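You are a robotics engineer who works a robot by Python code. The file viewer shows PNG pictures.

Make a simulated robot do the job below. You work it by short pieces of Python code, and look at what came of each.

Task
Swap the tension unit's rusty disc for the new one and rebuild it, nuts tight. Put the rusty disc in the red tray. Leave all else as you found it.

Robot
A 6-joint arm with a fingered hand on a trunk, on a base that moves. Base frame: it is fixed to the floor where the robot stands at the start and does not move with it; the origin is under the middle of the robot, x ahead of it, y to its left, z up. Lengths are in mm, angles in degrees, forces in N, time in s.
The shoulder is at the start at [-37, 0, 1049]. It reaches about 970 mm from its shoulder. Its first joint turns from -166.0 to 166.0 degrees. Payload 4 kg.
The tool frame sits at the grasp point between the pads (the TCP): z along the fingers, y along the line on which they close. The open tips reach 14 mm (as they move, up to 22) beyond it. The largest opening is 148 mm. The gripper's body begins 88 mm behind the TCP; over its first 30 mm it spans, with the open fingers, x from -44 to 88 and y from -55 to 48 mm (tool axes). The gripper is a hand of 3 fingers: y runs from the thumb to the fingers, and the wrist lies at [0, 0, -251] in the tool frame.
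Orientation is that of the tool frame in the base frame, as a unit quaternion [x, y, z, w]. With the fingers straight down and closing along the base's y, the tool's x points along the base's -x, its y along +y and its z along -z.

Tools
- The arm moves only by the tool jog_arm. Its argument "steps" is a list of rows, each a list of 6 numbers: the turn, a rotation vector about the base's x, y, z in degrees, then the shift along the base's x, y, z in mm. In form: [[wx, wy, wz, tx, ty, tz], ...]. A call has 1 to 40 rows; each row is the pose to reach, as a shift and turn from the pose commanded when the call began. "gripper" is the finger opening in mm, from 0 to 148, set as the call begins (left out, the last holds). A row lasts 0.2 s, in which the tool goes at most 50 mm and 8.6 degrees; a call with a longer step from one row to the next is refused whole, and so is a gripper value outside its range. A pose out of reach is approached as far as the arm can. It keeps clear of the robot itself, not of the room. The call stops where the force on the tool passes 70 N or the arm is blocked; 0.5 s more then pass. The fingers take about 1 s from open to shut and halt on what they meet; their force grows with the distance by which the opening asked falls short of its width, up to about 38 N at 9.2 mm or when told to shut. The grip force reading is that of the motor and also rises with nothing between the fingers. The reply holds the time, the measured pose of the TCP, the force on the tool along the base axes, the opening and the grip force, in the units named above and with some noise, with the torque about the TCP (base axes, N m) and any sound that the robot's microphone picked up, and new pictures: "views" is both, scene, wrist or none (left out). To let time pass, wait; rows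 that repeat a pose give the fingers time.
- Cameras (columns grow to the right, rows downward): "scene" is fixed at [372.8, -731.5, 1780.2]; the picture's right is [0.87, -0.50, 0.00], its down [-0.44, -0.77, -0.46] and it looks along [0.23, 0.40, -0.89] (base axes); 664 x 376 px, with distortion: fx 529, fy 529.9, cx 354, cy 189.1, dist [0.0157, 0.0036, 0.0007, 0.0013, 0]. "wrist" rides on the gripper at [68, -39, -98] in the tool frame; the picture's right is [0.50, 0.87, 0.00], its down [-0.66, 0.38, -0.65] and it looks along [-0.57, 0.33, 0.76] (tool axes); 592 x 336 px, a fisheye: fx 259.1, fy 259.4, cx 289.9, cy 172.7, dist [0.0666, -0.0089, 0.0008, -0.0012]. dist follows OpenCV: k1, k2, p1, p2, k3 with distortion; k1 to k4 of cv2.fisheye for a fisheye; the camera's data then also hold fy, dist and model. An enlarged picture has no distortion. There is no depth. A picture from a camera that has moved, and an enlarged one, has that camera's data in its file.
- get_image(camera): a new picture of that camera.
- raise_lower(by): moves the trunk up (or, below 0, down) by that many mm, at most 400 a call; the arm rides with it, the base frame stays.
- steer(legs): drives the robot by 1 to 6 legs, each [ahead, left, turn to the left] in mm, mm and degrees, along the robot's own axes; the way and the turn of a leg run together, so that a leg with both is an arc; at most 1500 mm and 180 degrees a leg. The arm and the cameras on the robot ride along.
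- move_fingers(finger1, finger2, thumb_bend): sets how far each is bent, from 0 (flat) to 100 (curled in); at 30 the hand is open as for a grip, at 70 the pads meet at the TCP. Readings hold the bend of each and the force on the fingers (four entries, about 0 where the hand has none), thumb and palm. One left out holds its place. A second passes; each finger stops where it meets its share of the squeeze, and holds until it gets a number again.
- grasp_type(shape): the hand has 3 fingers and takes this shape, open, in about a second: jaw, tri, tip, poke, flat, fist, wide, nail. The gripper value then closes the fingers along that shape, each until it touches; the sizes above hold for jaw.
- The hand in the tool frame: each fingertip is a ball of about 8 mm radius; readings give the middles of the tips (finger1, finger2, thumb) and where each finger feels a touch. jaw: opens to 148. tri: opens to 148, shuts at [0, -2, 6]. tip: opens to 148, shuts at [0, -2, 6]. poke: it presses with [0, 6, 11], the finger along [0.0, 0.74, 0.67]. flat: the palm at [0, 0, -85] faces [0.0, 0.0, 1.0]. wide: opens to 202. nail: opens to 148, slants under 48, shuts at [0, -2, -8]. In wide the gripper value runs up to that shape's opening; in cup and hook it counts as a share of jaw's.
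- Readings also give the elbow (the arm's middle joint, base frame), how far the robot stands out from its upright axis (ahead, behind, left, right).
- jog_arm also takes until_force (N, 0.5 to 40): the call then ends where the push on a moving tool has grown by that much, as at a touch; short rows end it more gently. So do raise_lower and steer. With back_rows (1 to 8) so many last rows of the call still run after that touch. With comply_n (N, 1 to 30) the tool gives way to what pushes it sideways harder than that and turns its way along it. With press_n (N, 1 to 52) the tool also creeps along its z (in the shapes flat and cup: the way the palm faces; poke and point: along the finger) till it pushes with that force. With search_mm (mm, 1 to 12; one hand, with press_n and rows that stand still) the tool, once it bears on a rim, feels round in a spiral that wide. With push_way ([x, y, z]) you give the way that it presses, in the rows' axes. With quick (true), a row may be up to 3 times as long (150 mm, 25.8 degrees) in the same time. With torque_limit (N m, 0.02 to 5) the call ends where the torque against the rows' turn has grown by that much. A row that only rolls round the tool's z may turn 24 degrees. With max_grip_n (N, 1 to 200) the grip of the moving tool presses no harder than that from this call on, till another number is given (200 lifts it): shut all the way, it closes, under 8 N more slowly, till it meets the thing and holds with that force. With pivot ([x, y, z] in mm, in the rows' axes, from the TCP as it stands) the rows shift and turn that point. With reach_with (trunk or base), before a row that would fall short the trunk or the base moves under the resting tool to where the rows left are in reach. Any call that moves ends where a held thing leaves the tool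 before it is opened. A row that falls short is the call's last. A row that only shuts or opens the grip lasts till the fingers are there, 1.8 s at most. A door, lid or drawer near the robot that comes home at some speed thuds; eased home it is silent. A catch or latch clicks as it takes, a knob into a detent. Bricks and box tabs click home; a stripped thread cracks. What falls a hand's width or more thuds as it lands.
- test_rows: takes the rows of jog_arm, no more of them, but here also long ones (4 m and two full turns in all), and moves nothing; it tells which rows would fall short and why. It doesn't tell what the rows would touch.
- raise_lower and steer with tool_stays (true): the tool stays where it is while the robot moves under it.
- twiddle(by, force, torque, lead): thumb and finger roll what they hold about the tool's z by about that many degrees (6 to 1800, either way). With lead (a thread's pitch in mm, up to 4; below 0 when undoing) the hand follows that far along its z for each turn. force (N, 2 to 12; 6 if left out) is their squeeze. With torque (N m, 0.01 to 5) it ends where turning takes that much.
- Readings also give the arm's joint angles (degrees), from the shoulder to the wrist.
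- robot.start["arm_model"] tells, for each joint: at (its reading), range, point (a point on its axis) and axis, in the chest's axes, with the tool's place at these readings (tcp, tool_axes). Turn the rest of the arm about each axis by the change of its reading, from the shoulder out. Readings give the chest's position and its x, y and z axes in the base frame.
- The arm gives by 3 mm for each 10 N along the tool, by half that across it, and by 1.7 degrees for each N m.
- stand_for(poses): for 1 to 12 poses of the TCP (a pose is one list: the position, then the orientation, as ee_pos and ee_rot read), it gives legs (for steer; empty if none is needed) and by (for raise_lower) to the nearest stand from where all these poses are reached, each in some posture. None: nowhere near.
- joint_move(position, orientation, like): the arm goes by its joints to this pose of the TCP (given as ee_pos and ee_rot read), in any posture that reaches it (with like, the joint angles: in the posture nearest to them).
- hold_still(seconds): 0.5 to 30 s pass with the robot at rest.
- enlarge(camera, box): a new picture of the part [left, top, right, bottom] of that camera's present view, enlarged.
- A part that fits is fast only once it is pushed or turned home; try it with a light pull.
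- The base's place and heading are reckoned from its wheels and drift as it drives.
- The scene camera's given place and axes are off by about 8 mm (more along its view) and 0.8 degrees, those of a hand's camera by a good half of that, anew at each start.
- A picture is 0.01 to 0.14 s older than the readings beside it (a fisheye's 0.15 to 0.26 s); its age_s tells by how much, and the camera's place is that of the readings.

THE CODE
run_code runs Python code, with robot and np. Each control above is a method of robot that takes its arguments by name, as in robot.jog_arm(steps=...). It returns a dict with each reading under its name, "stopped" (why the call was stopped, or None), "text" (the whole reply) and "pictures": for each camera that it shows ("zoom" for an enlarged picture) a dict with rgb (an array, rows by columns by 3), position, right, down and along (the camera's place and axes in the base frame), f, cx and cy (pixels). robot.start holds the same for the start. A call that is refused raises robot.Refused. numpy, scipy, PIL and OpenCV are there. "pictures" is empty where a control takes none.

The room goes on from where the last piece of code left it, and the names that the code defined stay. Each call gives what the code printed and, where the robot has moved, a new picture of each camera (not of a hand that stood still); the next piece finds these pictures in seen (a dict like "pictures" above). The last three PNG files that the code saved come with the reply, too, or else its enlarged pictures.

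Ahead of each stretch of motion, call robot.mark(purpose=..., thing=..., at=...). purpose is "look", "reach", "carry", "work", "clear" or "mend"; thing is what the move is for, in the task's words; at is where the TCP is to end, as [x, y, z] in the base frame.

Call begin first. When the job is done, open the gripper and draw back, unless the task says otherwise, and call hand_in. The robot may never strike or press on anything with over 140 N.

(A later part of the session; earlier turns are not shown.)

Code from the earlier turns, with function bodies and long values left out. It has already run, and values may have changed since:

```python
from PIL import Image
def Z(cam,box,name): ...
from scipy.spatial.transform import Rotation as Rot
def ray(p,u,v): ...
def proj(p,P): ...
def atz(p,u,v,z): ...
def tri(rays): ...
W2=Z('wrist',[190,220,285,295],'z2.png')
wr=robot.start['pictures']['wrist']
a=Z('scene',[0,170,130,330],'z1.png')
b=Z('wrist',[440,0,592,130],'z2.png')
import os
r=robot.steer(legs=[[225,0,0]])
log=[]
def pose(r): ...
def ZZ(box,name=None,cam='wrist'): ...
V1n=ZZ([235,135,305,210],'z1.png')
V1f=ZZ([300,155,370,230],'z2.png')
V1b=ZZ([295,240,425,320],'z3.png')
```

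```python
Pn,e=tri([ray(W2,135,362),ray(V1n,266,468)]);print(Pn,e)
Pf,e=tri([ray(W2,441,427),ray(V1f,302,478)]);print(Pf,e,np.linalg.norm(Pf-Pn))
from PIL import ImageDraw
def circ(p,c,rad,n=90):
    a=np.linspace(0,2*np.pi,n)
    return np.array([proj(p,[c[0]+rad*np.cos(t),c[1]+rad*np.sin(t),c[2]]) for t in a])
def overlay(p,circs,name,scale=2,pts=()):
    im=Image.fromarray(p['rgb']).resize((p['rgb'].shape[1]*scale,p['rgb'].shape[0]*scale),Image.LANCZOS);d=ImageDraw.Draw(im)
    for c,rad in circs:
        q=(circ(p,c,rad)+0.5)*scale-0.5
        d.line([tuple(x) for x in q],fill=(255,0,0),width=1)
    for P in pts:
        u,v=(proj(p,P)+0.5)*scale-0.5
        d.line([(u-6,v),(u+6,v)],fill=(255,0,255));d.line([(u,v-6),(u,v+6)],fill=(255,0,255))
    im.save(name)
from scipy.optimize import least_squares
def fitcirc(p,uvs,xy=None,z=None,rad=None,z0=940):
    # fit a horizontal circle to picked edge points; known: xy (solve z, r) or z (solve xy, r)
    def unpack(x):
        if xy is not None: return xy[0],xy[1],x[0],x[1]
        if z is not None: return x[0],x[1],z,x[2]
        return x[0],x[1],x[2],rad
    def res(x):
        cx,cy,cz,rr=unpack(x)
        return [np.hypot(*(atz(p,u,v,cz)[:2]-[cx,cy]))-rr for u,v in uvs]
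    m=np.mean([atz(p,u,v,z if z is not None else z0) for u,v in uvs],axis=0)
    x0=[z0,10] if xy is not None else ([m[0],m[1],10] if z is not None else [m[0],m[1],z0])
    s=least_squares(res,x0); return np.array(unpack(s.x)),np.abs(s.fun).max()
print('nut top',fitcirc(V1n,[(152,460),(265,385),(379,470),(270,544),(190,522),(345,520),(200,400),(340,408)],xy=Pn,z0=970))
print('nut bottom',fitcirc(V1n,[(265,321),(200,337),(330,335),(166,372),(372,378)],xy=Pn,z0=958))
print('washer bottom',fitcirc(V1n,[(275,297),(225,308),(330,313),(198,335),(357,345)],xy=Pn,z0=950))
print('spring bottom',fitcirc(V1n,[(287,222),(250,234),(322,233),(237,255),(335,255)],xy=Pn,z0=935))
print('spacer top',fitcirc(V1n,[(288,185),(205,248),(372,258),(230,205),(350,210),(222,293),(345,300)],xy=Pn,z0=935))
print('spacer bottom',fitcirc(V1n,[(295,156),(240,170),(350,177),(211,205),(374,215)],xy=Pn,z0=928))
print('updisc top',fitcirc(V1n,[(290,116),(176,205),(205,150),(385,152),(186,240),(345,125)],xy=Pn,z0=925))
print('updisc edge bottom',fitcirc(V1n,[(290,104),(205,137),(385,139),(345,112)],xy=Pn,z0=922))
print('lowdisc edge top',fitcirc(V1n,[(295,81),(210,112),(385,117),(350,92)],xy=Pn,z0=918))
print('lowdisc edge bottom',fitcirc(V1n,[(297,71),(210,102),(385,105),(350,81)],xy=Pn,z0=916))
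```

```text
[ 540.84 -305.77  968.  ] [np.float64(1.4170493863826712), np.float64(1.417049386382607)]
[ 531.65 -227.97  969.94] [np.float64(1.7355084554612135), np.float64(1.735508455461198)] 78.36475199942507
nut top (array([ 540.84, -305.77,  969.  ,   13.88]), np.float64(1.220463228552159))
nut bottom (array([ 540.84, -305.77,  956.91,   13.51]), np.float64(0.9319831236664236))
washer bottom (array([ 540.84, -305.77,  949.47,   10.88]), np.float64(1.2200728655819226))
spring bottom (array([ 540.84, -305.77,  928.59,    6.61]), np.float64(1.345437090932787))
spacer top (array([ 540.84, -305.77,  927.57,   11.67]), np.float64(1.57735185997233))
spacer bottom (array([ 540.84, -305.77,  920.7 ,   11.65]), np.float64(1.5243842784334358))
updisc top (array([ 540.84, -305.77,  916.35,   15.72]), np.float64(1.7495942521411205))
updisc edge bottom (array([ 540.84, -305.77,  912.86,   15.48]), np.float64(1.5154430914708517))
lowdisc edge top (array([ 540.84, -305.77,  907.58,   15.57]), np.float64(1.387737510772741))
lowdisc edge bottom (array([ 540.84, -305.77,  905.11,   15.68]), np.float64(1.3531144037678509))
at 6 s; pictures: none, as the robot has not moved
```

```python
R0=Rot.from_quat([0,1,0,0])
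def Ryaw(y): return Rot.from_euler('z',y,degrees=True)*R0
state={'p':np.array(r['ee_pos'],float),'R':Rot.from_quat(r['ee_rot']),'r':r}
def note(r,resync=False):
    state['r']=r; log.append({k:v for k,v in r.items() if k!='pictures'})
    if resync or r.get('stopped'):
        state['p'],state['R']=pose(r)
def brief(r):
    R=Rot.from_quat(r['ee_rot']); e=(R*R0.inv()).as_rotvec(degrees=True)
    print('t',r['time'],'p',r['ee_pos'],'rot',e.round(2),'F',r['ft_force'],'T',r['torque'],'w',r['gripper_width'],'g',r['grasp_force'],'ff',r.get('finger forces'),'stop',r['stopped'])
def rows_for(pts,Rs):
    return [[*( (R*state['R'].inv()).as_rotvec(degrees=True)),*(np.array(p)-state['p'])] for p,R in zip(pts,Rs)]
def path(way,yaw=None,vmax=40,acc=14,wmax=8,rad=15,rotspan=(0,1),R=None):
    # way: list of points; rounded corners, eased speed; returns poses per row
    P=[state['p']]+[np.array(w,float) for w in way]
    dense=[P[0]]
    for i in range(1,len(P)):
        if i<len(P)-1:
            a,b,c=P[i-1],P[i],P[i+1]
            la,lb=np.linalg.norm(b-a),np.linalg.norm(c-b)
            rr=min(rad,la*0.5,lb*0.5)
            s=b+(a-b)/la*rr; e=b+(c-b)/lb*rr
            dense+=list(np.linspace(dense[-1],s,20)[1:])
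            for t in np.linspace(0,1,12)[1:]: dense.append((1-t)**2*s+2*t*(1-t)*b+t*t*e)
        else: dense+=list(np.linspace(dense[-1],P[i],20)[1:])
    dense=np.array(dense); s=np.r_[0,np.cumsum(np.linalg.norm(np.diff(dense,axis=0),axis=1))]; L=s[-1]
    Rt=R if R is not None else (state['R'] if yaw is None else Ryaw(yaw))
    rv=(Rt*state['R'].inv()).as_rotvec(degrees=True); A=np.linalg.norm(rv)
    n=1
    while True:
        w=np.minimum(np.minimum(np.arange(1,n+1)-0.3,np.arange(n,0,-1)-0.5)*acc,vmax)
        u=np.cumsum(w)/w.sum()
        g=np.clip((u-rotspan[0])/(rotspan[1]-rotspan[0]),0,1)
        if (w.sum()>=L and np.diff(np.r_[0,g]).max()*A<=wmax) or n>=40: break
        n+=1
    pts=[np.array([np.interp(x*L,s,dense[:,k]) for k in range(3)]) for x in u] if L>1e-6 else [P[0]]*n
    Rs=[Rot.from_rotvec(rv*x,degrees=True)*state['R'] for x in g]
    return pts,Rs
def run(pts,Rs,**kw):
    r=robot.jog_arm(steps=rows_for(pts,Rs),**kw)
    state['p'],state['R']=np.array(pts[-1],float),Rs[-1]
    note(r); brief(r); return r
def go(way,yaw=None,vmax=40,acc=14,rad=15,rotspan=(0,1),R=None,hold=0,**kw):
    pts,Rs=path(way,yaw,vmax,acc,8,rad,rotspan,R)
    pts+= [pts[-1]]*hold; Rs+=[Rs[-1]]*hold
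    return run(pts,Rs,**kw)
V1=robot.get_image(camera='wrist')['pictures']['wrist']
V1pose=pose(r)
V1u=ZZ([220,95,375,230],'z1.png')
robot.mark(purpose='reach',thing='far nut',at=[532,-228,968])
r=robot.grasp_type(shape='tip'); note(r); print(r['text'])
r=go([[532,-228,1008]],yaw=-53.3,gripper=52)
print(r['text'])
```

```text
time: 6.9
ee_pos: [443.8, -333.7, 1044.3]
ee_rot: [0.001, 1.0, 0.0, 0.0]
ft_force: [-0.2, 0.8, 0.1]
torque: [-0.02, 0.01, 0.03]
gripper_width: 147.9
grasp_force: 0.1
shape: tip
bend: [30.0, 30.0, 30.0]
finger forces: [0.1, 0.1, 0.1, 0.1, 0.0, 0.0]
fingertips: [[70.8, 40.8, 6.0], [-70.9, 41.0, 6.3], [0.4, -81.6, 6.0]]
joint angles: [53.5, 5.8, 0.0, 102.6, 9.1, 65.7, -146.8]
elbow: [258.8, -61.3, 1404.0]
trunk travel left (down, up): [-200.0, 117.0]
robot x, y, heading: [186.0, 3.2, -0.1]
stands out: [342.0, 309.0, 347.0, 425.0]
chest position: [118.4, -0.7, 1054.5]
chest axes: [[0.9839, -0.0024, -0.1789], [0.0024, 1.0, 0.0], [0.1789, -0.0004, 0.9839]]
stops so far: 1
t 9.4 p [531.1, -229.4, 1008.9] rot [  0.12   0.12 -53.49] F [-0.5, 0.3, 0.2] T [0.02, 0.01, -0.01] w 51.8 g 0.0 ff [0.0, 0.1, 0.0, 0.0, 0.0, 0.1] stop None
time: 9.4
ee_pos: [531.1, -229.4, 1008.9]
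ee_rot: [0.45, 0.893, 0.001, -0.001]
ft_force: [-0.5, 0.3, 0.2]
torque: [0.02, 0.01, -0.01]
gripper_width: 51.8
grasp_force: 0.0
shape: tip
bend: [57.0, 57.0, 56.0]
finger forces: [0.0, 0.1, 0.0, 0.0, 0.0, 0.1]
fingertips: [[27.9, 17.6, 5.6], [-28.4, 16.9, 5.5], [0.4, -34.2, 6.2]]
joint angles: [33.8, 5.7, 0.0, 106.1, 6.7, 59.8, -73.5]
elbow: [274.9, -42.9, 1401.4]
joints allow a turn about the tool's z of: [240.0, -100.0]
trunk travel left (down, up): [-200.0, 117.0]
robot x, y, heading: [186.0, 3.2, -0.1]
stands out: [416.0, 309.0, 347.0, 285.0]
chest position: [118.5, -0.7, 1054.5]
chest axes: [[0.9839, -0.0024, -0.1789], [0.0024, 1.0, 0.0], [0.1789, -0.0004, 0.9839]]
stops so far: 1
at 9 s; pictures: scene, wrist, z1.png
```

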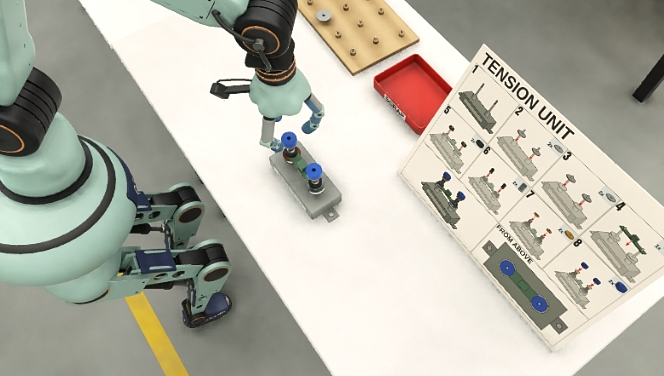

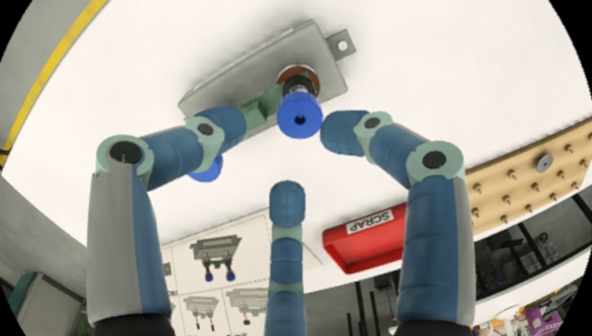

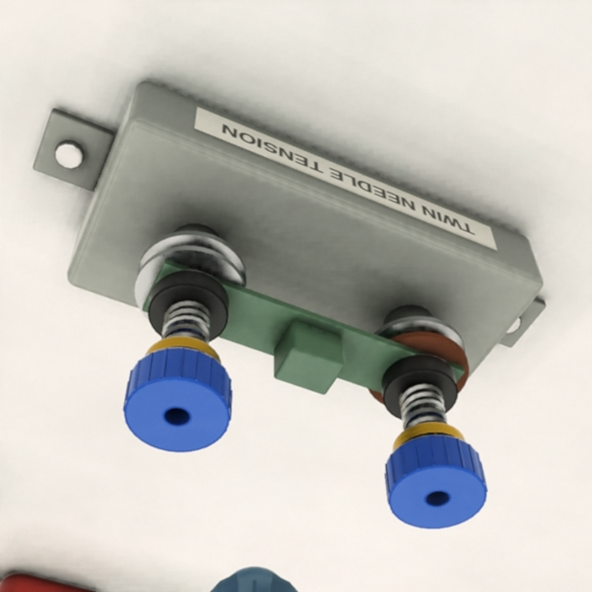

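```python
V2pose=pose(r)
V2=robot.get_image(camera='wrist')['pictures']['wrist']
V2f=ZZ([260,55,340,145],'z1.png')
V2u=ZZ([170,10,370,190],'z2.png')
V2t=ZZ([200,90,380,240],'z3.png')
def cam_in_tool(p,ps):
    P,R=ps; Ri=R.inv()
    return Ri.apply(p['position']-P),Ri.apply(p['right']),Ri.apply(p['down']),Ri.apply(p['along'])
np.set_printoptions(precision=4,suppress=True,linewidth=160)
print(cam_in_tool(V2,V2pose)); print(cam_in_tool(V1,V1pose)); print(cam_in_tool(wr,pose(robot.start)))
for i in range(4):
    p=robot.get_image(camera='wrist')['pictures']['wrist']; print(p['position'],p['right'],p['along'])
print(robot.get_image(camera='wrist').keys())
np.set_printoptions(precision=2,suppress=True,linewidth=160)
```

```text
(array([ 68.5979, -39.2819, -97.8509]), array([ 0.5006,  0.8658, -0.0009]), array([-0.6539,  0.3776, -0.6556]), array([-0.5672,  0.3288,  0.7552]))
(array([ 68.8209, -39.6377, -98.3   ]), array([ 0.4993,  0.8664, -0.0012]), array([-0.6559,  0.3772, -0.6538]), array([-0.566 ,  0.3273,  0.7567]))
(array([ 68.8, -39.5, -97.4]), array([ 0.5007,  0.8656, -0.0001]), array([-0.6556,  0.3792, -0.6529]), array([-0.5652,  0.327 ,  0.7573]))
[ 458.8 -197.9 1106.9] [0.398  0.9175 0.003 ] [ 0.6011 -0.2582 -0.7564]
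[ 458.8 -197.9 1106.9] [0.398  0.9175 0.003 ] [ 0.6011 -0.2582 -0.7564]
[ 458.8 -197.9 1106.9] [0.398  0.9175 0.003 ] [ 0.6011 -0.2582 -0.7564]
[ 458.8 -197.9 1106.9] [0.398  0.9175 0.003 ] [ 0.6011 -0.2582 -0.7564]
dict_keys(['stopped', 'text', 'taken', 'pictures'])
at 9 s; pictures: z1.png, z2.png, z3.png
```

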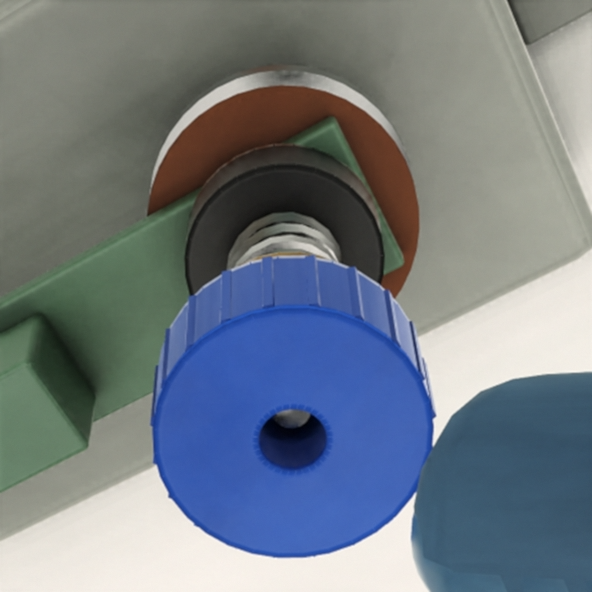

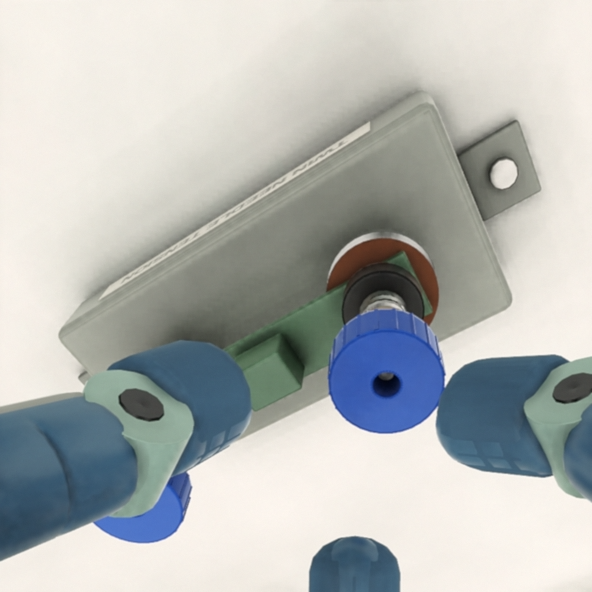

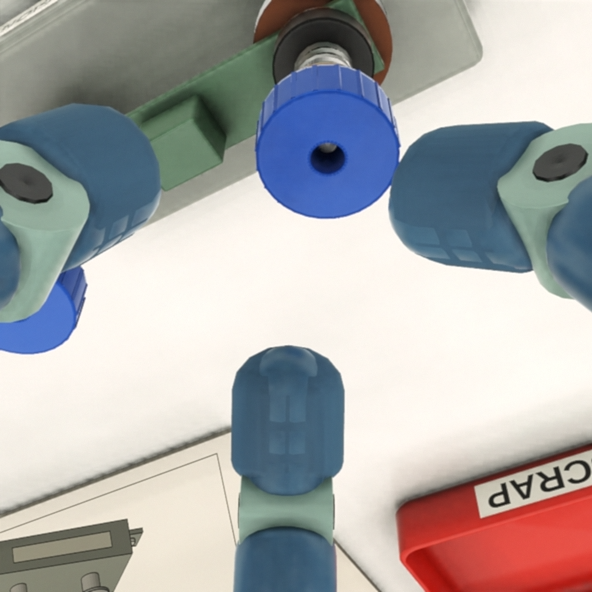

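```python
def sph_outline(p,c,rad,n=60):
    d=np.array(c)-p['position'];L=np.linalg.norm(d);d/=L
    a=np.cross(d,[0,0,1.]);a/=np.linalg.norm(a);b=np.cross(d,a)
    cc=np.array(c)-d*rad*rad/L; rr=rad*np.sqrt(1-(rad/L)**2)
    return np.array([proj(p,cc+rr*(np.cos(t)*a+np.sin(t)*b)) for t in np.linspace(0,2*np.pi,n)])
def draw(p,lines,name,scale=2):
    im=Image.fromarray(p['rgb']).resize((p['rgb'].shape[1]*scale,p['rgb'].shape[0]*scale),Image.LANCZOS);d=ImageDraw.Draw(im)
    for q in lines:
        q=(np.array(q)+0.5)*scale-0.5
        d.line([tuple(x) for x in q],fill=(255,0,0),width=1)
    im.save(name)
tips2=np.array(r['fingertips'])
P,R=V2pose
draw(V2t,[sph_outline(V2t,P+R.apply(t),8) for t in tips2],'z1.png')
V2b=ZZ([470,120,592,235],'z2.png')
V2k=ZZ([225,70,295,140],'z3.png')
```

```text
at 9 s; pictures: z1.png, z2.png, z3.png
```

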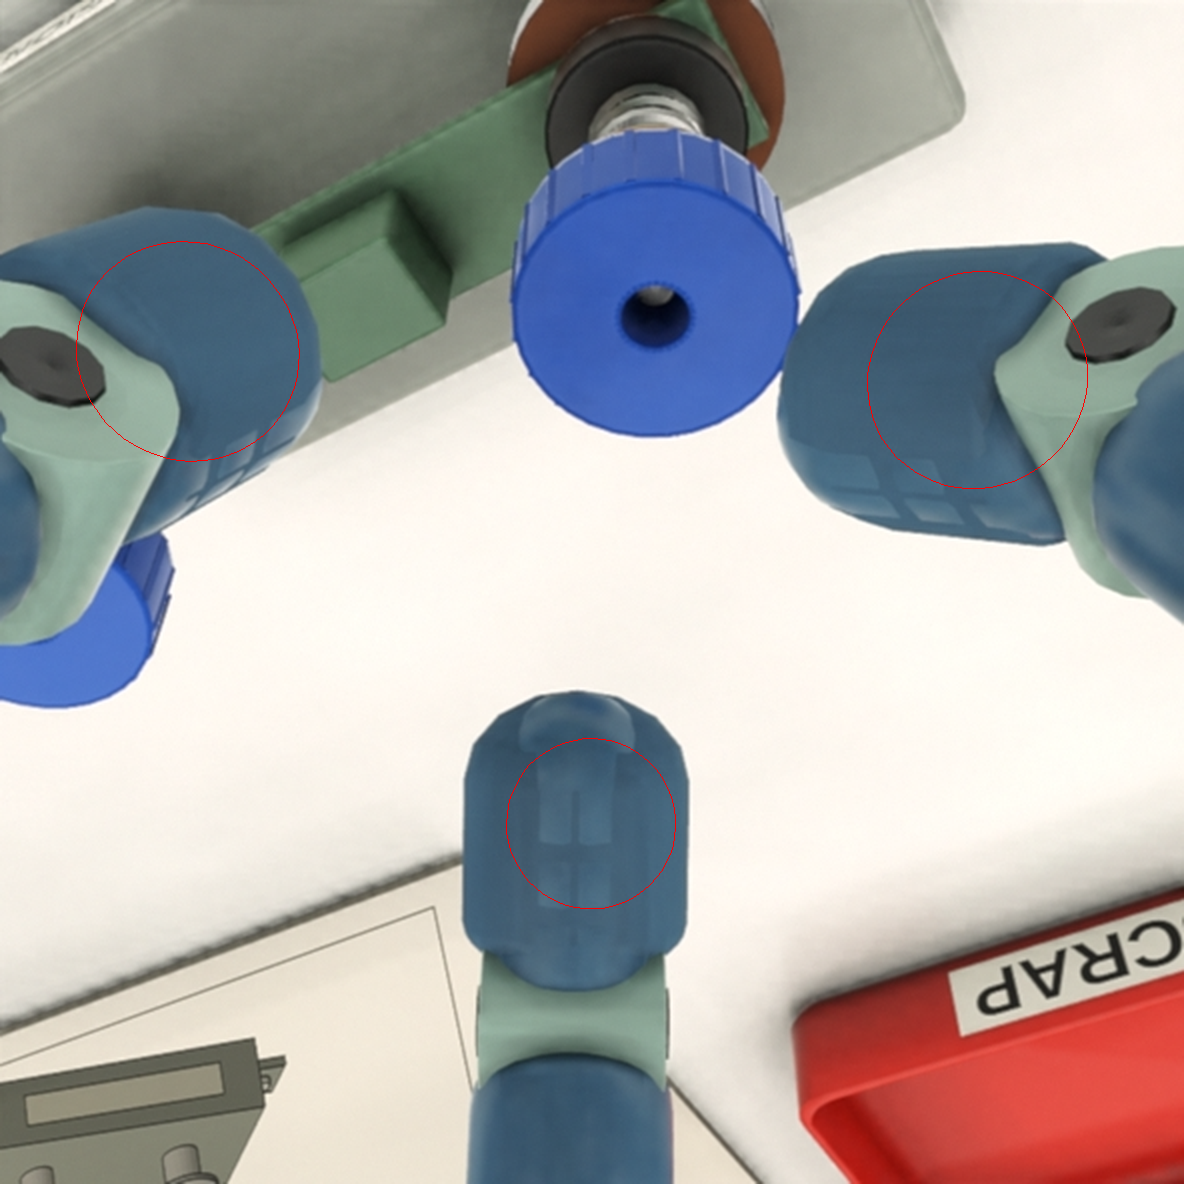

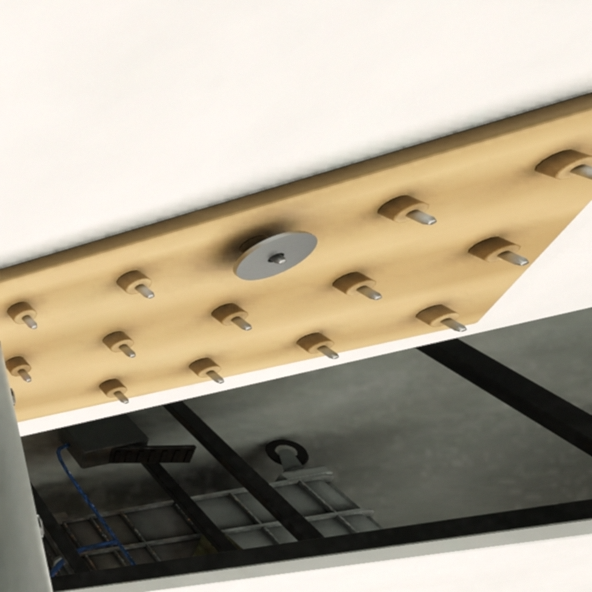

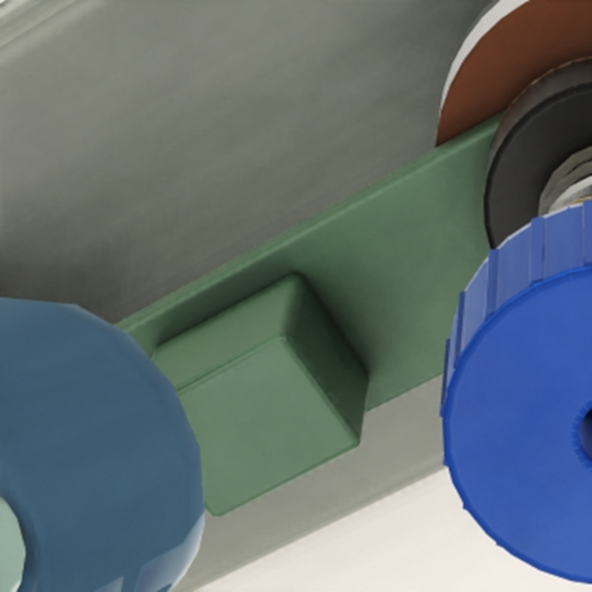

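```python
CT=np.array([68.7,-39.5,-97.9])
CA=np.array([[0.5002,0.8659,-0.0007],[-0.6551,0.378,-0.6541],[-0.5661,0.3277,0.7564]])
u_,_,vt=np.linalg.svd(CA);CA=u_@vt
cal=np.zeros(6)
def toolpose(p):
    M=np.array([p['right'],p['down'],p['along']]);u_,_,vt=np.linalg.svd(M);M=u_@vt
    Rm=M.T@CA
    return p['position']-Rm@CT,Rm
def fix(p,c=None,dp=None):
    c=cal if c is None else c
    P,Rm=toolpose(p)
    if dp is not None:
        P=P+dp[:3]; Rm=Rot.from_rotvec(dp[3:],degrees=True).as_matrix()@Rm
    A=Rot.from_rotvec(c[3:],degrees=True).apply(CA)
    q=dict(p); q['position']=P+Rm@(CT+c[:3]); q['right'],q['down'],q['along']=[Rm@a for a in A]
    return q
obs=[]  # (name,pic,u,v,sigma_px)
def O(n,p,u,v,s=1.5): obs.append((n,p,u,v,s))
O('nutF',V1f,302,478);O('nutF',V2f,293,437)
O('barc',V1f,356,207,3);O('barc',V2f,333,119,3)
O('k1',V1f,103,197,3);O('k1',V2k,285,336,3)
O('k2',V1f,65,260,3);O('k2',V2k,359,444,3)
O('k3',V1n,473,383,3);O('k3',V2k,215,516,3)
O('tab1',V1f,527,72,3);O('tab1',V2u,517,121,2)
O('tab2',V1f,455,161,3);O('tab2',V2u,541,190,2)
p1=dict(a0=(146,247),a1=(237,271),a2=(322,293),a3=(404,315),a4=(479,334),b0=(88,291),b1=(176,313),b2=(258,332),b3=(335,351),b4=(409,369),c1=(128,350),c2=(200,367),c3=(276,384),c4=(346,400))
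p2=dict(a0=(33,326),a1=(151,294),a2=(280,259),a3=(432,220),b0=(28,379),b1=(131,354),b2=(247,327),b3=(378,296),b4=(524,261),c1=(126,400),c2=(220,379),c3=(335,356),c4=(463,328))
for k in p2: O(k,V1b,*p1[k]);O(k,V2b,*p2[k])
def BA(obs,extra=None,sp=0.3,sr=0.06,verbose=True):
    names=sorted({o[0] for o in obs}); 
    keys=sorted({tuple(np.round(o[1]['position'],1)) for o in obs})
    X0=[]
    for n in names: X0+=list(tri([ray(fix(o[1]),o[2],o[3]) for o in obs if o[0]==n])[0])
    x0=np.r_[cal,np.zeros(6*len(keys)),X0]
    def res(x):
        c=x[:6];D=x[6:6+6*len(keys)].reshape(-1,6);X=dict(zip(names,x[6+6*len(keys):].reshape(-1,3)))
        out=list(c[:3]/3)+list(c[3:]/0.4)+list((D[:,:3]/sp).ravel())+list((D[:,3:]/sr).ravel())
        cache={}
        for n,p,u,v,s in obs:
            if id(p) not in cache: cache[id(p)]=fix(p,c,D[keys.index(tuple(np.round(p['position'],1)))])
            out+=list((proj(cache[id(p)],X[n])-[u,v])/s)
        pz=[X[n][2] for n in names if len(n)==2 and n[0] in 'abc' and n[1].isdigit()]
        if pz: out+=list((np.array(pz)-np.mean(pz))/0.2)
        if extra: out+=list(extra(c,X))
        return np.array(out)
    s=least_squares(res,x0,loss='soft_l1')
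    cov=np.linalg.inv(s.jac.T@s.jac); sd=np.sqrt(np.diag(cov))
    X=dict(zip(names,s.x[6+6*len(keys):].reshape(-1,3)))
    if verbose:
        print('cal',s.x[:6],'sd',sd[:6],'rms',np.sqrt(np.mean(s.fun**2)))
        print('pose corr',s.x[6:6+6*len(keys)].reshape(-1,6))
        for i,n in enumerate(names): print(n,X[n],sd[6+6*len(keys)+3*i:][:3])
    return s.x[:6],X
c,X=BA(obs)
print(toolpose(V2)[0],toolpose(V1)[0])
```

```text
cal [ 0.31  2.61  0.    0.31 -0.28 -0.14] sd [2.91 1.7  3.   0.21 0.12 0.41] rms 0.2363433148233404
pose corr [[-0.02  0.01 -0.02  0.   -0.01  0.01]
 [ 0.02 -0.01  0.02 -0.    0.01 -0.  ]]
a0 [776.87 -36.99 888.55] [4.91 5.11 5.14]
a1 [773.5   23.71 888.54] [5.14 6.09 5.14]
a2 [769.62  82.75 888.55] [5.37 7.09 5.14]
a3 [767.04 144.36 888.55] [5.65 8.18 5.14]
b0 [836.85 -33.72 888.54] [5.78 5.32 5.14]
b1 [833.45  26.42 888.55] [6.01 6.29 5.14]
b2 [830.22  86.62 888.55] [6.22 7.28 5.14]
b3 [827.5  147.56 888.54] [6.5  8.35 5.14]
b4 [824.01 207.77 888.55] [6.77 9.45 5.14]
barc [ 524.16 -211.01  917.06] [1.55 2.09 4.23]
c1 [892.9   34.9  888.54] [6.93 6.58 5.14]
c2 [889.98  89.76 888.54] [7.12 7.48 5.14]
c3 [887.56 150.81 888.55] [7.4  8.54 5.14]
c4 [884.6  211.35 888.54] [7.68 9.65 5.14]
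k1 [ 531.82 -254.12  931.45] [1.28 1.54 4.01]
k2 [ 544.47 -252.57  932.45] [1.2  1.53 4.01]
k3 [ 546.37 -269.84  931.77] [1.12 1.34 3.98]
nutF [ 534.75 -221.78  967.72] [1.36 1.9  3.74]
tab1 [ 517.99 -166.39  862.56] [1.89 2.77 4.94]
tab2 [ 541.33 -163.96  862.96] [1.86 2.8  4.98]
[ 531.53 -229.38 1009.01] [ 443.66 -333.88 1044.67]
at 9 s; pictures: none, as the robot has not moved
```

```python
cal=c.copy()
r=go([[535,-222,967.5]],vmax=15,acc=7)
print(toolpose(r['pictures']['wrist'])[0] if r['pictures'] else '')
V3pose=pose(r); tips3=np.array(r['fingertips'])
V3f=ZZ([235,90,345,215],'z1.png')
V3u=ZZ([150,10,380,210],'z2.png')
V3b=ZZ([470,100,592,225],'z3.png')
print(toolpose(V3f)[0])
```

```text
t 10.6 p [534.1, -222.7, 967.8] rot [  0.12   0.12 -53.39] F [0.5, -0.1, -0.2] T [0.01, 0.02, 0.0] w 51.9 g 0.0 ff [0.0, 0.1, 0.0, 0.0, 0.0, 0.0] stop None

[ 535.02 -224.04  968.41]
at 11 s; pictures: scene, wrist, z1.png, z2.png, z3.png
```

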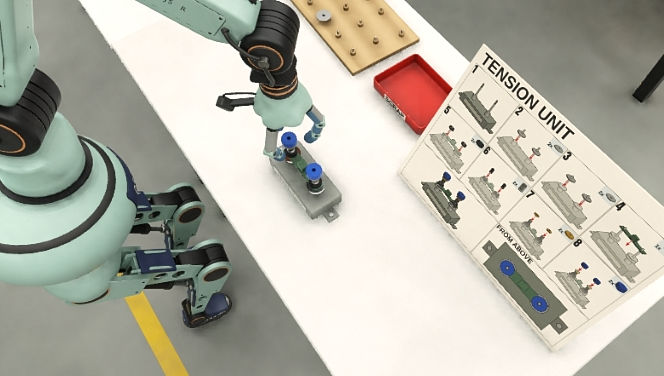

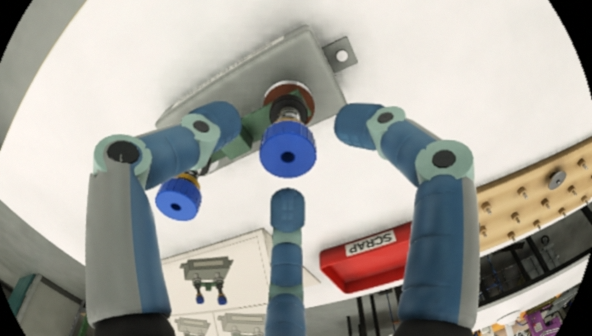

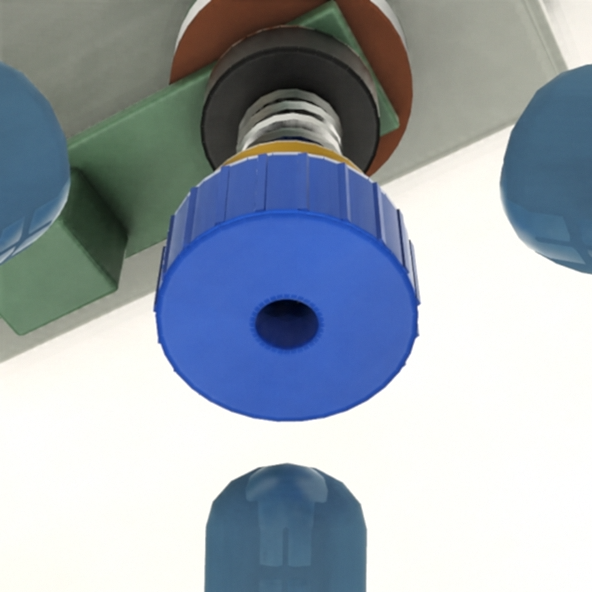

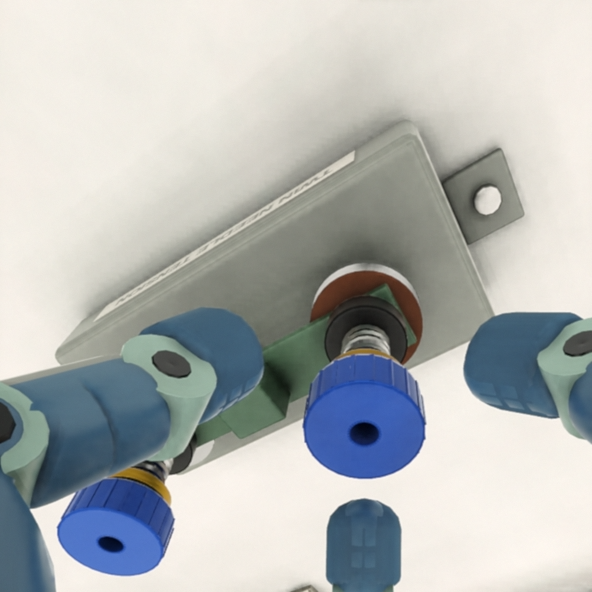

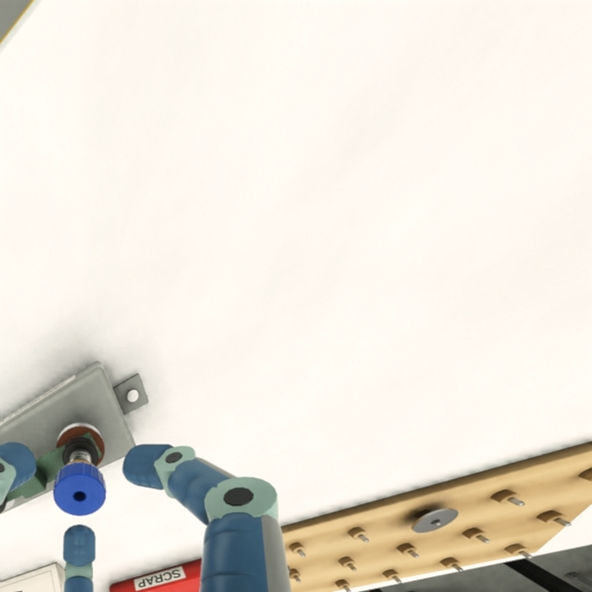

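```python
print(tips3, r['bend'])
for i in range(3):
    h=robot.hold_still(seconds=0.5)
    p=robot.get_image(camera='wrist')['pictures']['wrist']
    print(h['time'],h['ee_pos'],h['ee_rot'],h['fingertips'],h['gripper_width'],h['joint angles'],toolpose(p)[0],p['age_s'])
V3g=ZZ([235,90,345,215],'z1.png')
print(np.abs(V3g['rgb'].astype(int)-V3f['rgb']).mean())
```

```text
[[ 28.4  17.3   5.9]
 [-29.3  17.    6. ]
 [  0.4 -34.2   6.2]] [56.0, 56.0, 56.0]
11.1 [533.9, -222.7, 968.0] [0.449, 0.893, 0.001, -0.001] [[28.4, 17.3, 5.9], [-29.3, 17.0, 6.0], [0.4, -34.2, 6.2]] 51.9 [32.4, 8.3, 0.0, 109.7, 7.0, 53.5, -72.9] [ 534.85 -224.06  968.64] 0.255
11.6 [533.9, -222.7, 968.1] [0.449, 0.893, 0.001, -0.001] [[28.4, 17.3, 5.9], [-29.3, 17.0, 6.0], [0.4, -34.2, 6.2]] 51.9 [32.4, 8.3, 0.0, 109.7, 7.0, 53.5, -72.9] [ 534.86 -224.06  968.64] 0.234
12.1 [533.9, -222.7, 968.0] [0.449, 0.893, 0.001, -0.001] [[28.4, 17.3, 5.9], [-29.3, 17.0, 6.0], [0.4, -34.2, 6.2]] 51.9 [32.4, 8.3, 0.0, 109.7, 7.0, 53.5, -72.9] [ 534.84 -224.06  968.63] 0.245
13.206232309167275
at 12 s; pictures: scene, wrist, z1.png
```

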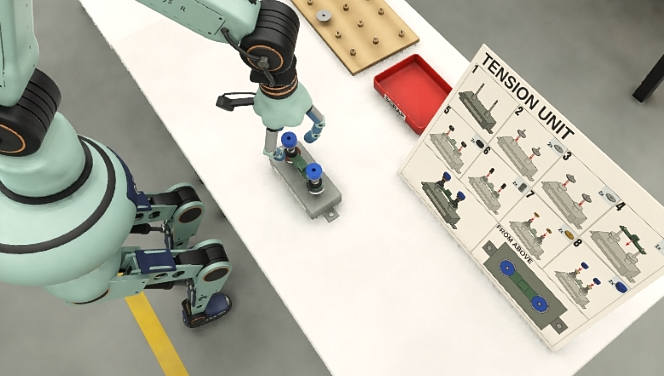

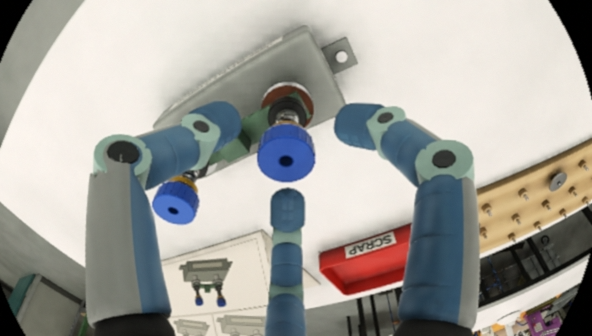

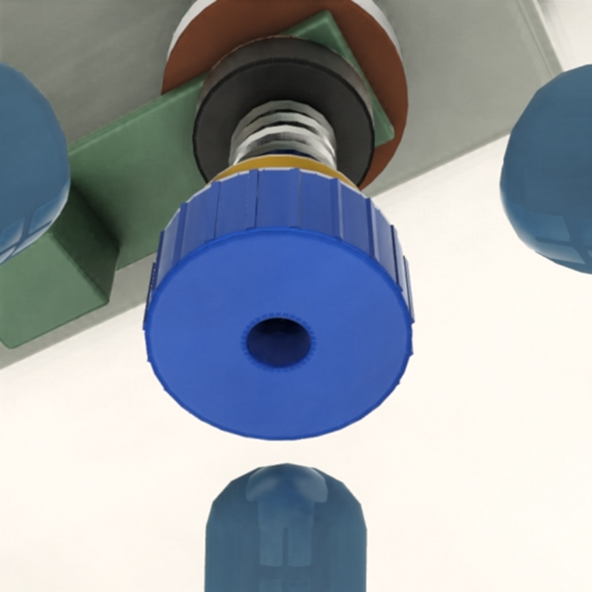

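```python
note(h)
V3pose=pose(h)
V3u=ZZ([150,10,380,210],'z1.png')
V3b=ZZ([475,135,592,250],'z2.png')
V3n=ZZ([140,160,215,235],'z3.png')
```

```text
at 12 s; pictures: z1.png, z2.png, z3.png
```

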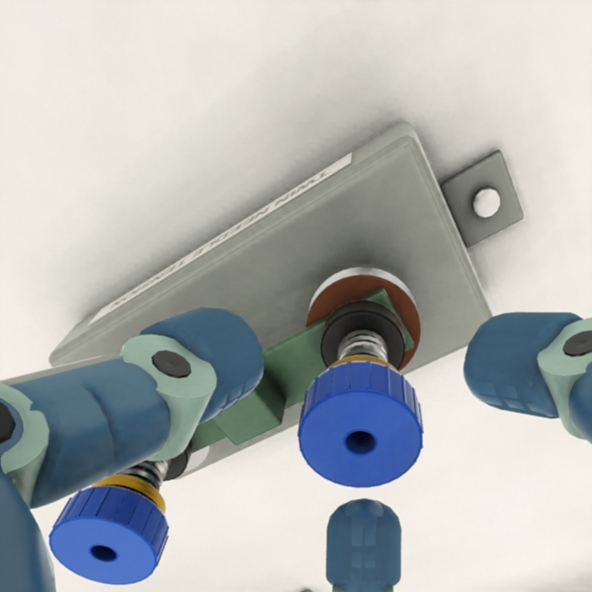

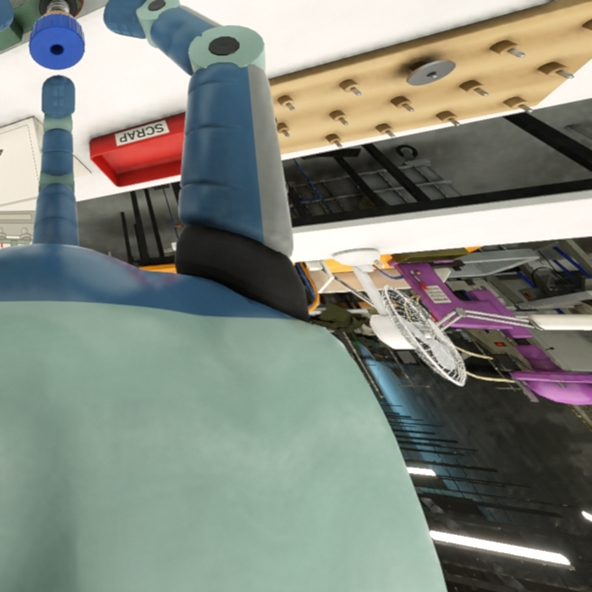

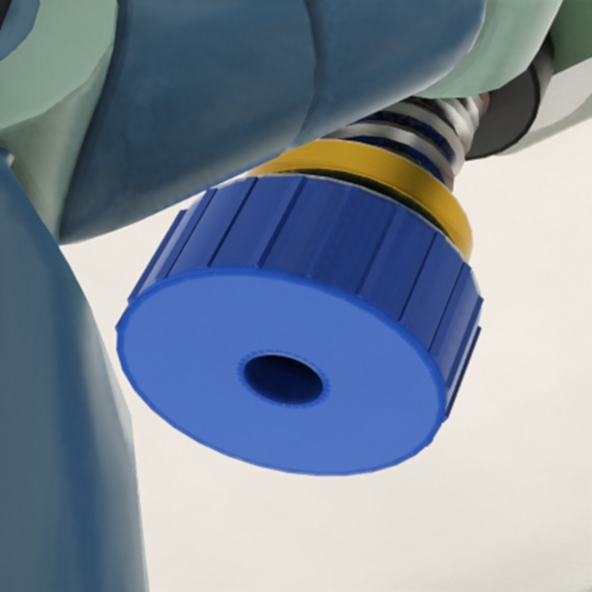

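```python
V3b=ZZ([478,150,585,235],'z2.png')
```

```text
at 12 s; pictures: z2.png
```

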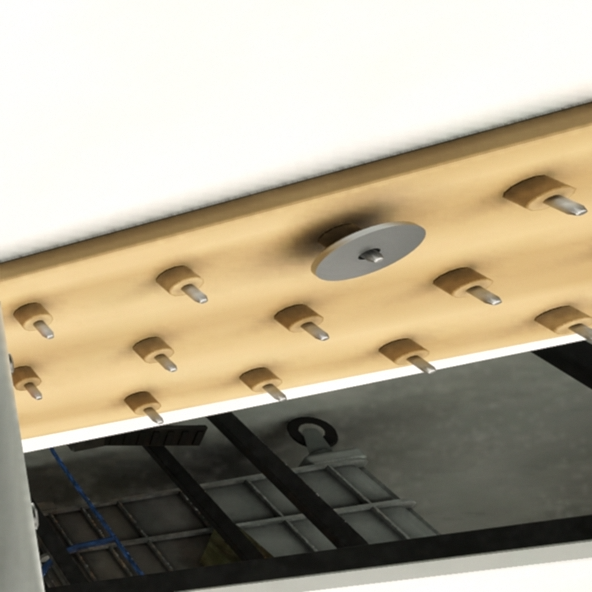

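```python
obs=[]
O('nutF',V1f,302,478);O('nutF',V3g,279,342)
O('nutN',V1n,266,468);O('nutN',V3n,283,379)
O('barc',V1f,356,207,3);O('barc',V3g,327,13,3)
O('k2',V1f,65,260,3);O('k2',V3g,108,301,3)
O('k3',V1n,473,383,3);O('k3',V3g,9,347,3)
O('tab1',V1f,527,72,3);O('tab1',V3u,501,151,2)
O('tab2',V1f,455,161,3);O('tab2',V3u,523,218,2)
p3=dict(a0=(50,335),a1=(203,300),a2=(378,259),a3=(581,211),b0=(39,397),b1=(173,369),b2=(324,337),b3=(496,301),c1=(159,421),c2=(282,398),c3=(431,370))
for k in p3: O(k,V1b,*p1[k]);O(k,V3b,*p3[k])
cal=np.zeros(6)
def extra(c,X): return [(X['nutF'][2]-X['nutN'][2])/0.7]
c,X=BA(obs,extra,sp=0.5,sr=0.08)
print(np.linalg.norm(X['nutF']-X['nutN']),np.linalg.norm(X['a3']-X['a0'])/3)
P,Rm=toolpose(V3g); print('nut in tool',Rm.T@(X['nutF']-P))
```

```text
cal [-0.54  1.9  -0.    0.26 -0.19 -0.11] sd [2.43 1.76 3.   0.21 0.14 0.39] rms 0.17935276580513693
pose corr [[-0.04  0.04  0.04 -0.   -0.01  0.  ]
 [ 0.04 -0.04 -0.04 -0.    0.01  0.  ]]
a0 [773.71 -40.39 890.5 ] [4.41 4.01 4.27]
a1 [771.    19.46 890.5 ] [4.65 4.8  4.28]
a2 [767.88  79.21 890.5 ] [4.9  5.66 4.28]
a3 [764.6  139.4  890.51] [5.16 6.56 4.28]
b0 [833.59 -37.13 890.5 ] [5.14 4.26 4.27]
b1 [830.63  22.75 890.51] [5.37 5.03 4.28]
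b2 [826.97  82.18 890.5 ] [5.6  5.87 4.28]
b3 [824.12 142.23 890.5 ] [5.88 6.78 4.28]
barc [ 522.97 -213.39  919.61] [1.57 1.81 3.66]
c1 [888.85  30.13 890.5 ] [6.15 5.35 4.28]
c2 [886.72  85.31 890.5 ] [6.4  6.13 4.28]
c3 [883.43 145.24 890.51] [6.67 7.03 4.28]
k2 [ 543.04 -254.42  934.62] [1.33 1.44 3.51]
k3 [ 544.79 -271.57  934.11] [1.26 1.32 3.49]
nutF [ 533.66 -224.07  969.64] [1.41 1.62 3.33]
nutN [ 541.3  -303.22  969.5 ] [1.13 1.1  3.28]
tab1 [ 517.01 -168.88  865.36] [1.87 2.34 4.17]
tab2 [ 539.58 -167.19  866.65] [1.88 2.35 4.2 ]
79.52502100325076 60.00410661984332
nut in tool [ 0.7  -0.95 -1.  ]
at 12 s; pictures: none, as the robot has not moved
```

```python
cal=c.copy()
def stay(n=3,**kw): return run([state['p']]*n,[state['R']]*n,**kw)
def circum(t):
    t=np.array(t)[:,:2]
    A=2*(t[1:]-t[0]);b=(t[1:]**2).sum(1)-(t[0]**2).sum()
    c=np.linalg.solve(A,b); return c,np.linalg.norm(t[0]-c)
r=stay(2,gripper=0,max_grip_n=5)
print(r['text']); print(circum(r['fingertips']))
def settle(s=0.5):
    h=robot.hold_still(seconds=s); note(h); return h
h=settle(); brief(h); print(h['fingertips'],circum(h['fingertips']))
V4=ZZ([225,85,350,215],'z1.png'); print(toolpose(V4)[0])
```

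```text
t 13.9 p [533.6, -222.8, 967.8] rot [  0.12   0.12 -53.39] F [-0.9, -0.5, 0.1] T [0.0, 0.01, -0.03] w 24.4 g 4.9 ff [4.2, 4.2, 0.0, 0.0, 5.3, 0.1] stop None
time: 13.9
ee_pos: [533.6, -222.8, 967.8]
ee_rot: [0.449, 0.893, 0.001, -0.001]
ft_force: [-0.9, -0.5, 0.1]
mean force: [-0.16, -0.12, 0.1]
torque: [0.0, 0.01, -0.03]
gripper_width: 24.4
grasp_force: 4.9
shape: tip
bend: [64.0, 64.0, 63.0]
finger forces: [4.2, 4.2, 0.0, 0.0, 5.3, 0.1]
fingertips: [[16.9, 9.6, 4.5], [-16.6, 10.1, 6.1], [-0.5, -19.8, 5.8]]
touch: [[12.0, 7.6, 5.0], [-12.5, 6.0, 6.2], [0.5, -15.1, 5.9]]
joint angles: [32.4, 8.3, 0.0, 109.7, 7.0, 53.5, -72.9]
elbow: [289.7, -48.0, 1395.0]
joints allow a turn about the tool's z of: [240.0, -100.0]
trunk travel left (down, up): [-200.0, 117.0]
robot x, y, heading: [186.0, 3.2, -0.1]
stands out: [410.0, 309.0, 347.0, 280.0]
chest position: [118.4, -0.7, 1054.5]
chest axes: [[0.9839, -0.0024, -0.1788], [0.0024, 1.0, 0.0], [0.1788, -0.0005, 0.9839]]
stops so far: 1
(array([-0.  , -0.25]), np.float64(19.5598461646053))
t 14.4 p [533.7, -222.8, 967.9] rot [  0.12   0.12 -53.39] F [-0.4, -0.1, 0.6] T [-0.02, 0.01, 0.01] w 24.4 g 5.2 ff [4.0, 4.1, 0.0, 0.0, 5.3, 0.1] stop None
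[[16.9, 9.6, 4.5], [-16.6, 10.1, 6.1], [-0.5, -19.8, 5.8]] (array([-0.  , -0.25]), np.float64(19.5598461646053))
[ 534.59 -224.19  968.5 ]
at 14 s; pictures: scene, wrist, z1.png
```

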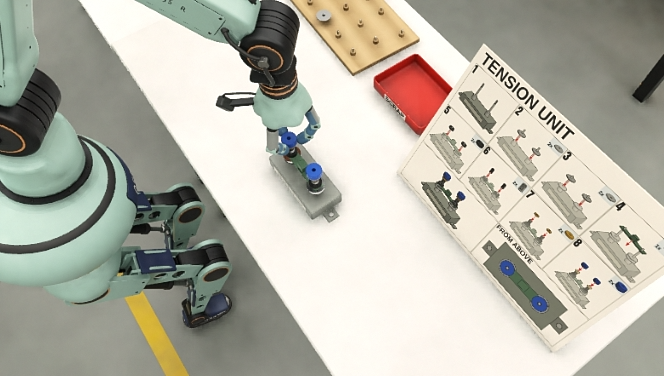

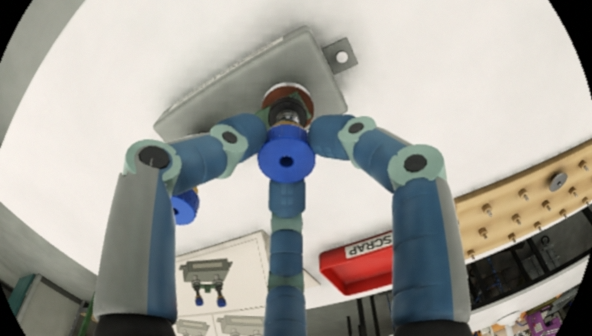

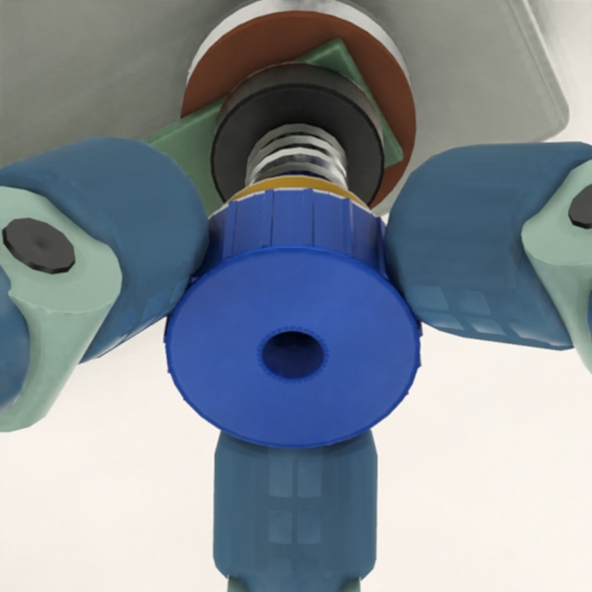

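```python
robot.mark(purpose='work',thing='undo the far nut',at=[534,-223,976])
r=robot.twiddle(by=-360,force=8,lead=-1.0); note(r,True); print(r['text'])
h=settle(); brief(h)
V5=ZZ([225,85,350,215],'z1.png'); print(toolpose(V5)[0])
```

```text
time: 45.8
ee_pos: [533.3, -222.5, 968.6]
ee_rot: [0.449, 0.893, 0.004, 0.0]
ft_force: [-0.4, -0.3, -0.6]
mean force: [-0.27, -0.08, -0.37]
torque: [0.02, 0.02, -0.03]
gripper_width: 33.7
grasp_force: 0.1
shape: tip
bend: [60.0, 61.0, 61.0]
finger forces: [0.0, 0.0, 0.0, 0.0, 0.1, 0.0]
fingertips: [[21.7, 12.9, 6.0], [-22.1, 12.6, 5.8], [1.2, -24.6, 5.2]]
joint angles: [32.8, 8.2, 0.0, 109.6, 7.4, 53.8, -73.5]
elbow: [288.3, -50.6, 1392.6]
trunk travel left (down, up): [-200.0, 117.0]
robot x, y, heading: [186.0, 3.2, -0.1]
stands out: [412.0, 309.0, 347.0, 282.0]
chest position: [118.4, -0.7, 1054.5]
chest axes: [[0.9839, -0.0024, -0.1789], [0.0024, 1.0, 0.0], [0.1789, -0.0004, 0.9839]]
stops so far: 1
fingers rolled: -360.0
strokes: 3
t 46.3 p [533.3, -222.5, 968.6] rot [  0.48   0.   -53.39] F [-0.3, 0.7, -0.7] T [-0.01, 0.0, 0.04] w 33.7 g 0.0 ff [0.1, 0.0, 0.0, 0.1, 0.0, 0.1] stop None
[ 533.42 -224.04  968.97]
at 46 s; pictures: scene, wrist, z1.png
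```

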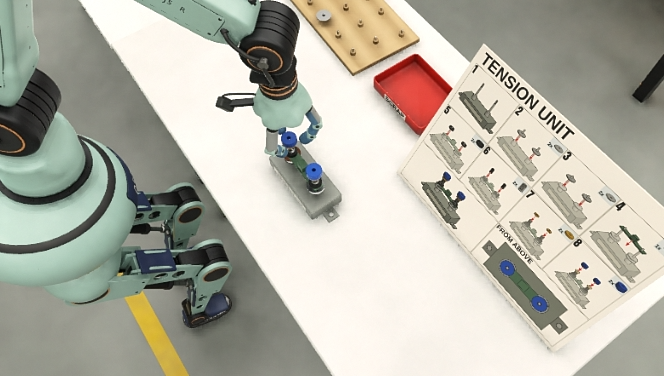

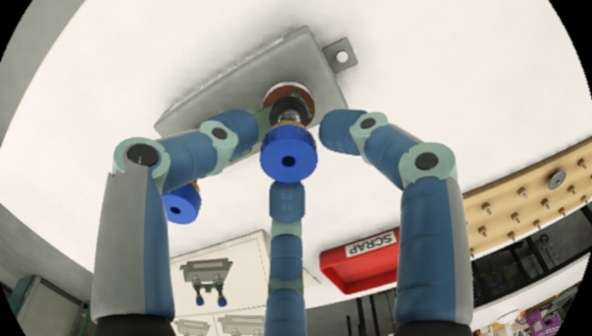

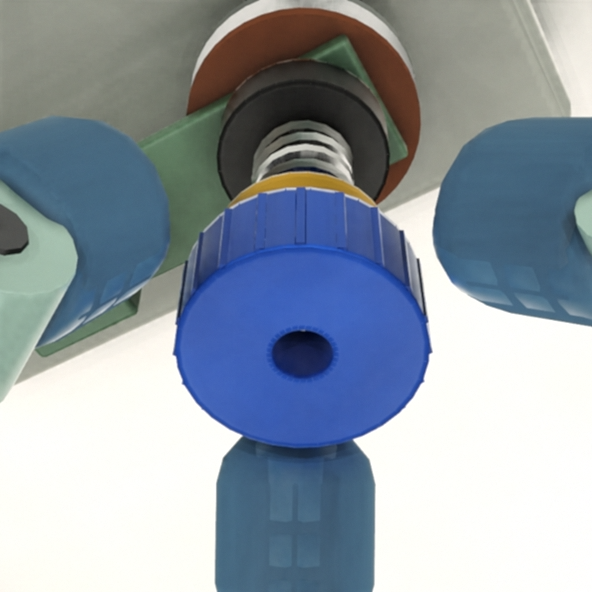

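```python
import time
t0=time.time()
r=robot.twiddle(by=-1800,force=6,lead=-1.0); note(r,True); print(r['text'])
h=settle(); brief(h)
V6=ZZ([225,85,350,215],'z1.png'); print(toolpose(V6)[0]); print(time.time()-t0)
```

```text
time: 117.6
ee_pos: [534.2, -223.4, 970.8]
ee_rot: [-0.239, 0.971, 0.001, -0.004]
ft_force: [0.3, 0.7, 0.3]
mean force: [-0.12, -0.28, 0.13]
torque: [0.0, -0.01, -0.02]
gripper_width: 31.7
grasp_force: 0.0
shape: tip
bend: [61.0, 61.0, 62.0]
finger forces: [0.1, 0.0, 0.1, 0.1, 0.0, 0.0]
fingertips: [[21.0, 12.3, 6.5], [-21.9, 12.5, 5.8], [-0.5, -24.0, 6.6]]
joint angles: [32.4, 8.2, 0.0, 109.2, 6.5, 54.5, -153.4]
elbow: [289.0, -46.1, 1392.9]
trunk travel left (down, up): [-200.0, 117.0]
robot x, y, heading: [186.0, 3.2, -0.1]
stands out: [410.0, 309.0, 347.0, 316.0]
chest position: [118.4, -0.7, 1054.5]
chest axes: [[0.9839, -0.0024, -0.1789], [0.0024, 1.0, 0.0], [0.1789, -0.0004, 0.9839]]
stops so far: 1
fingers rolled: -980.0
strokes: 6
t 118.1 p [534.2, -223.4, 970.8] rot [ 0.12  0.46 27.66] F [-0.5, -0.6, -0.4] T [0.0, -0.01, 0.0] w 31.7 g 0.0 ff [0.0, 0.1, 0.0, 0.0, 0.0, 0.0] stop None
[ 533.78 -223.48  971.92]
62.13146615028381
at 118 s; pictures: scene, wrist, z1.png
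```

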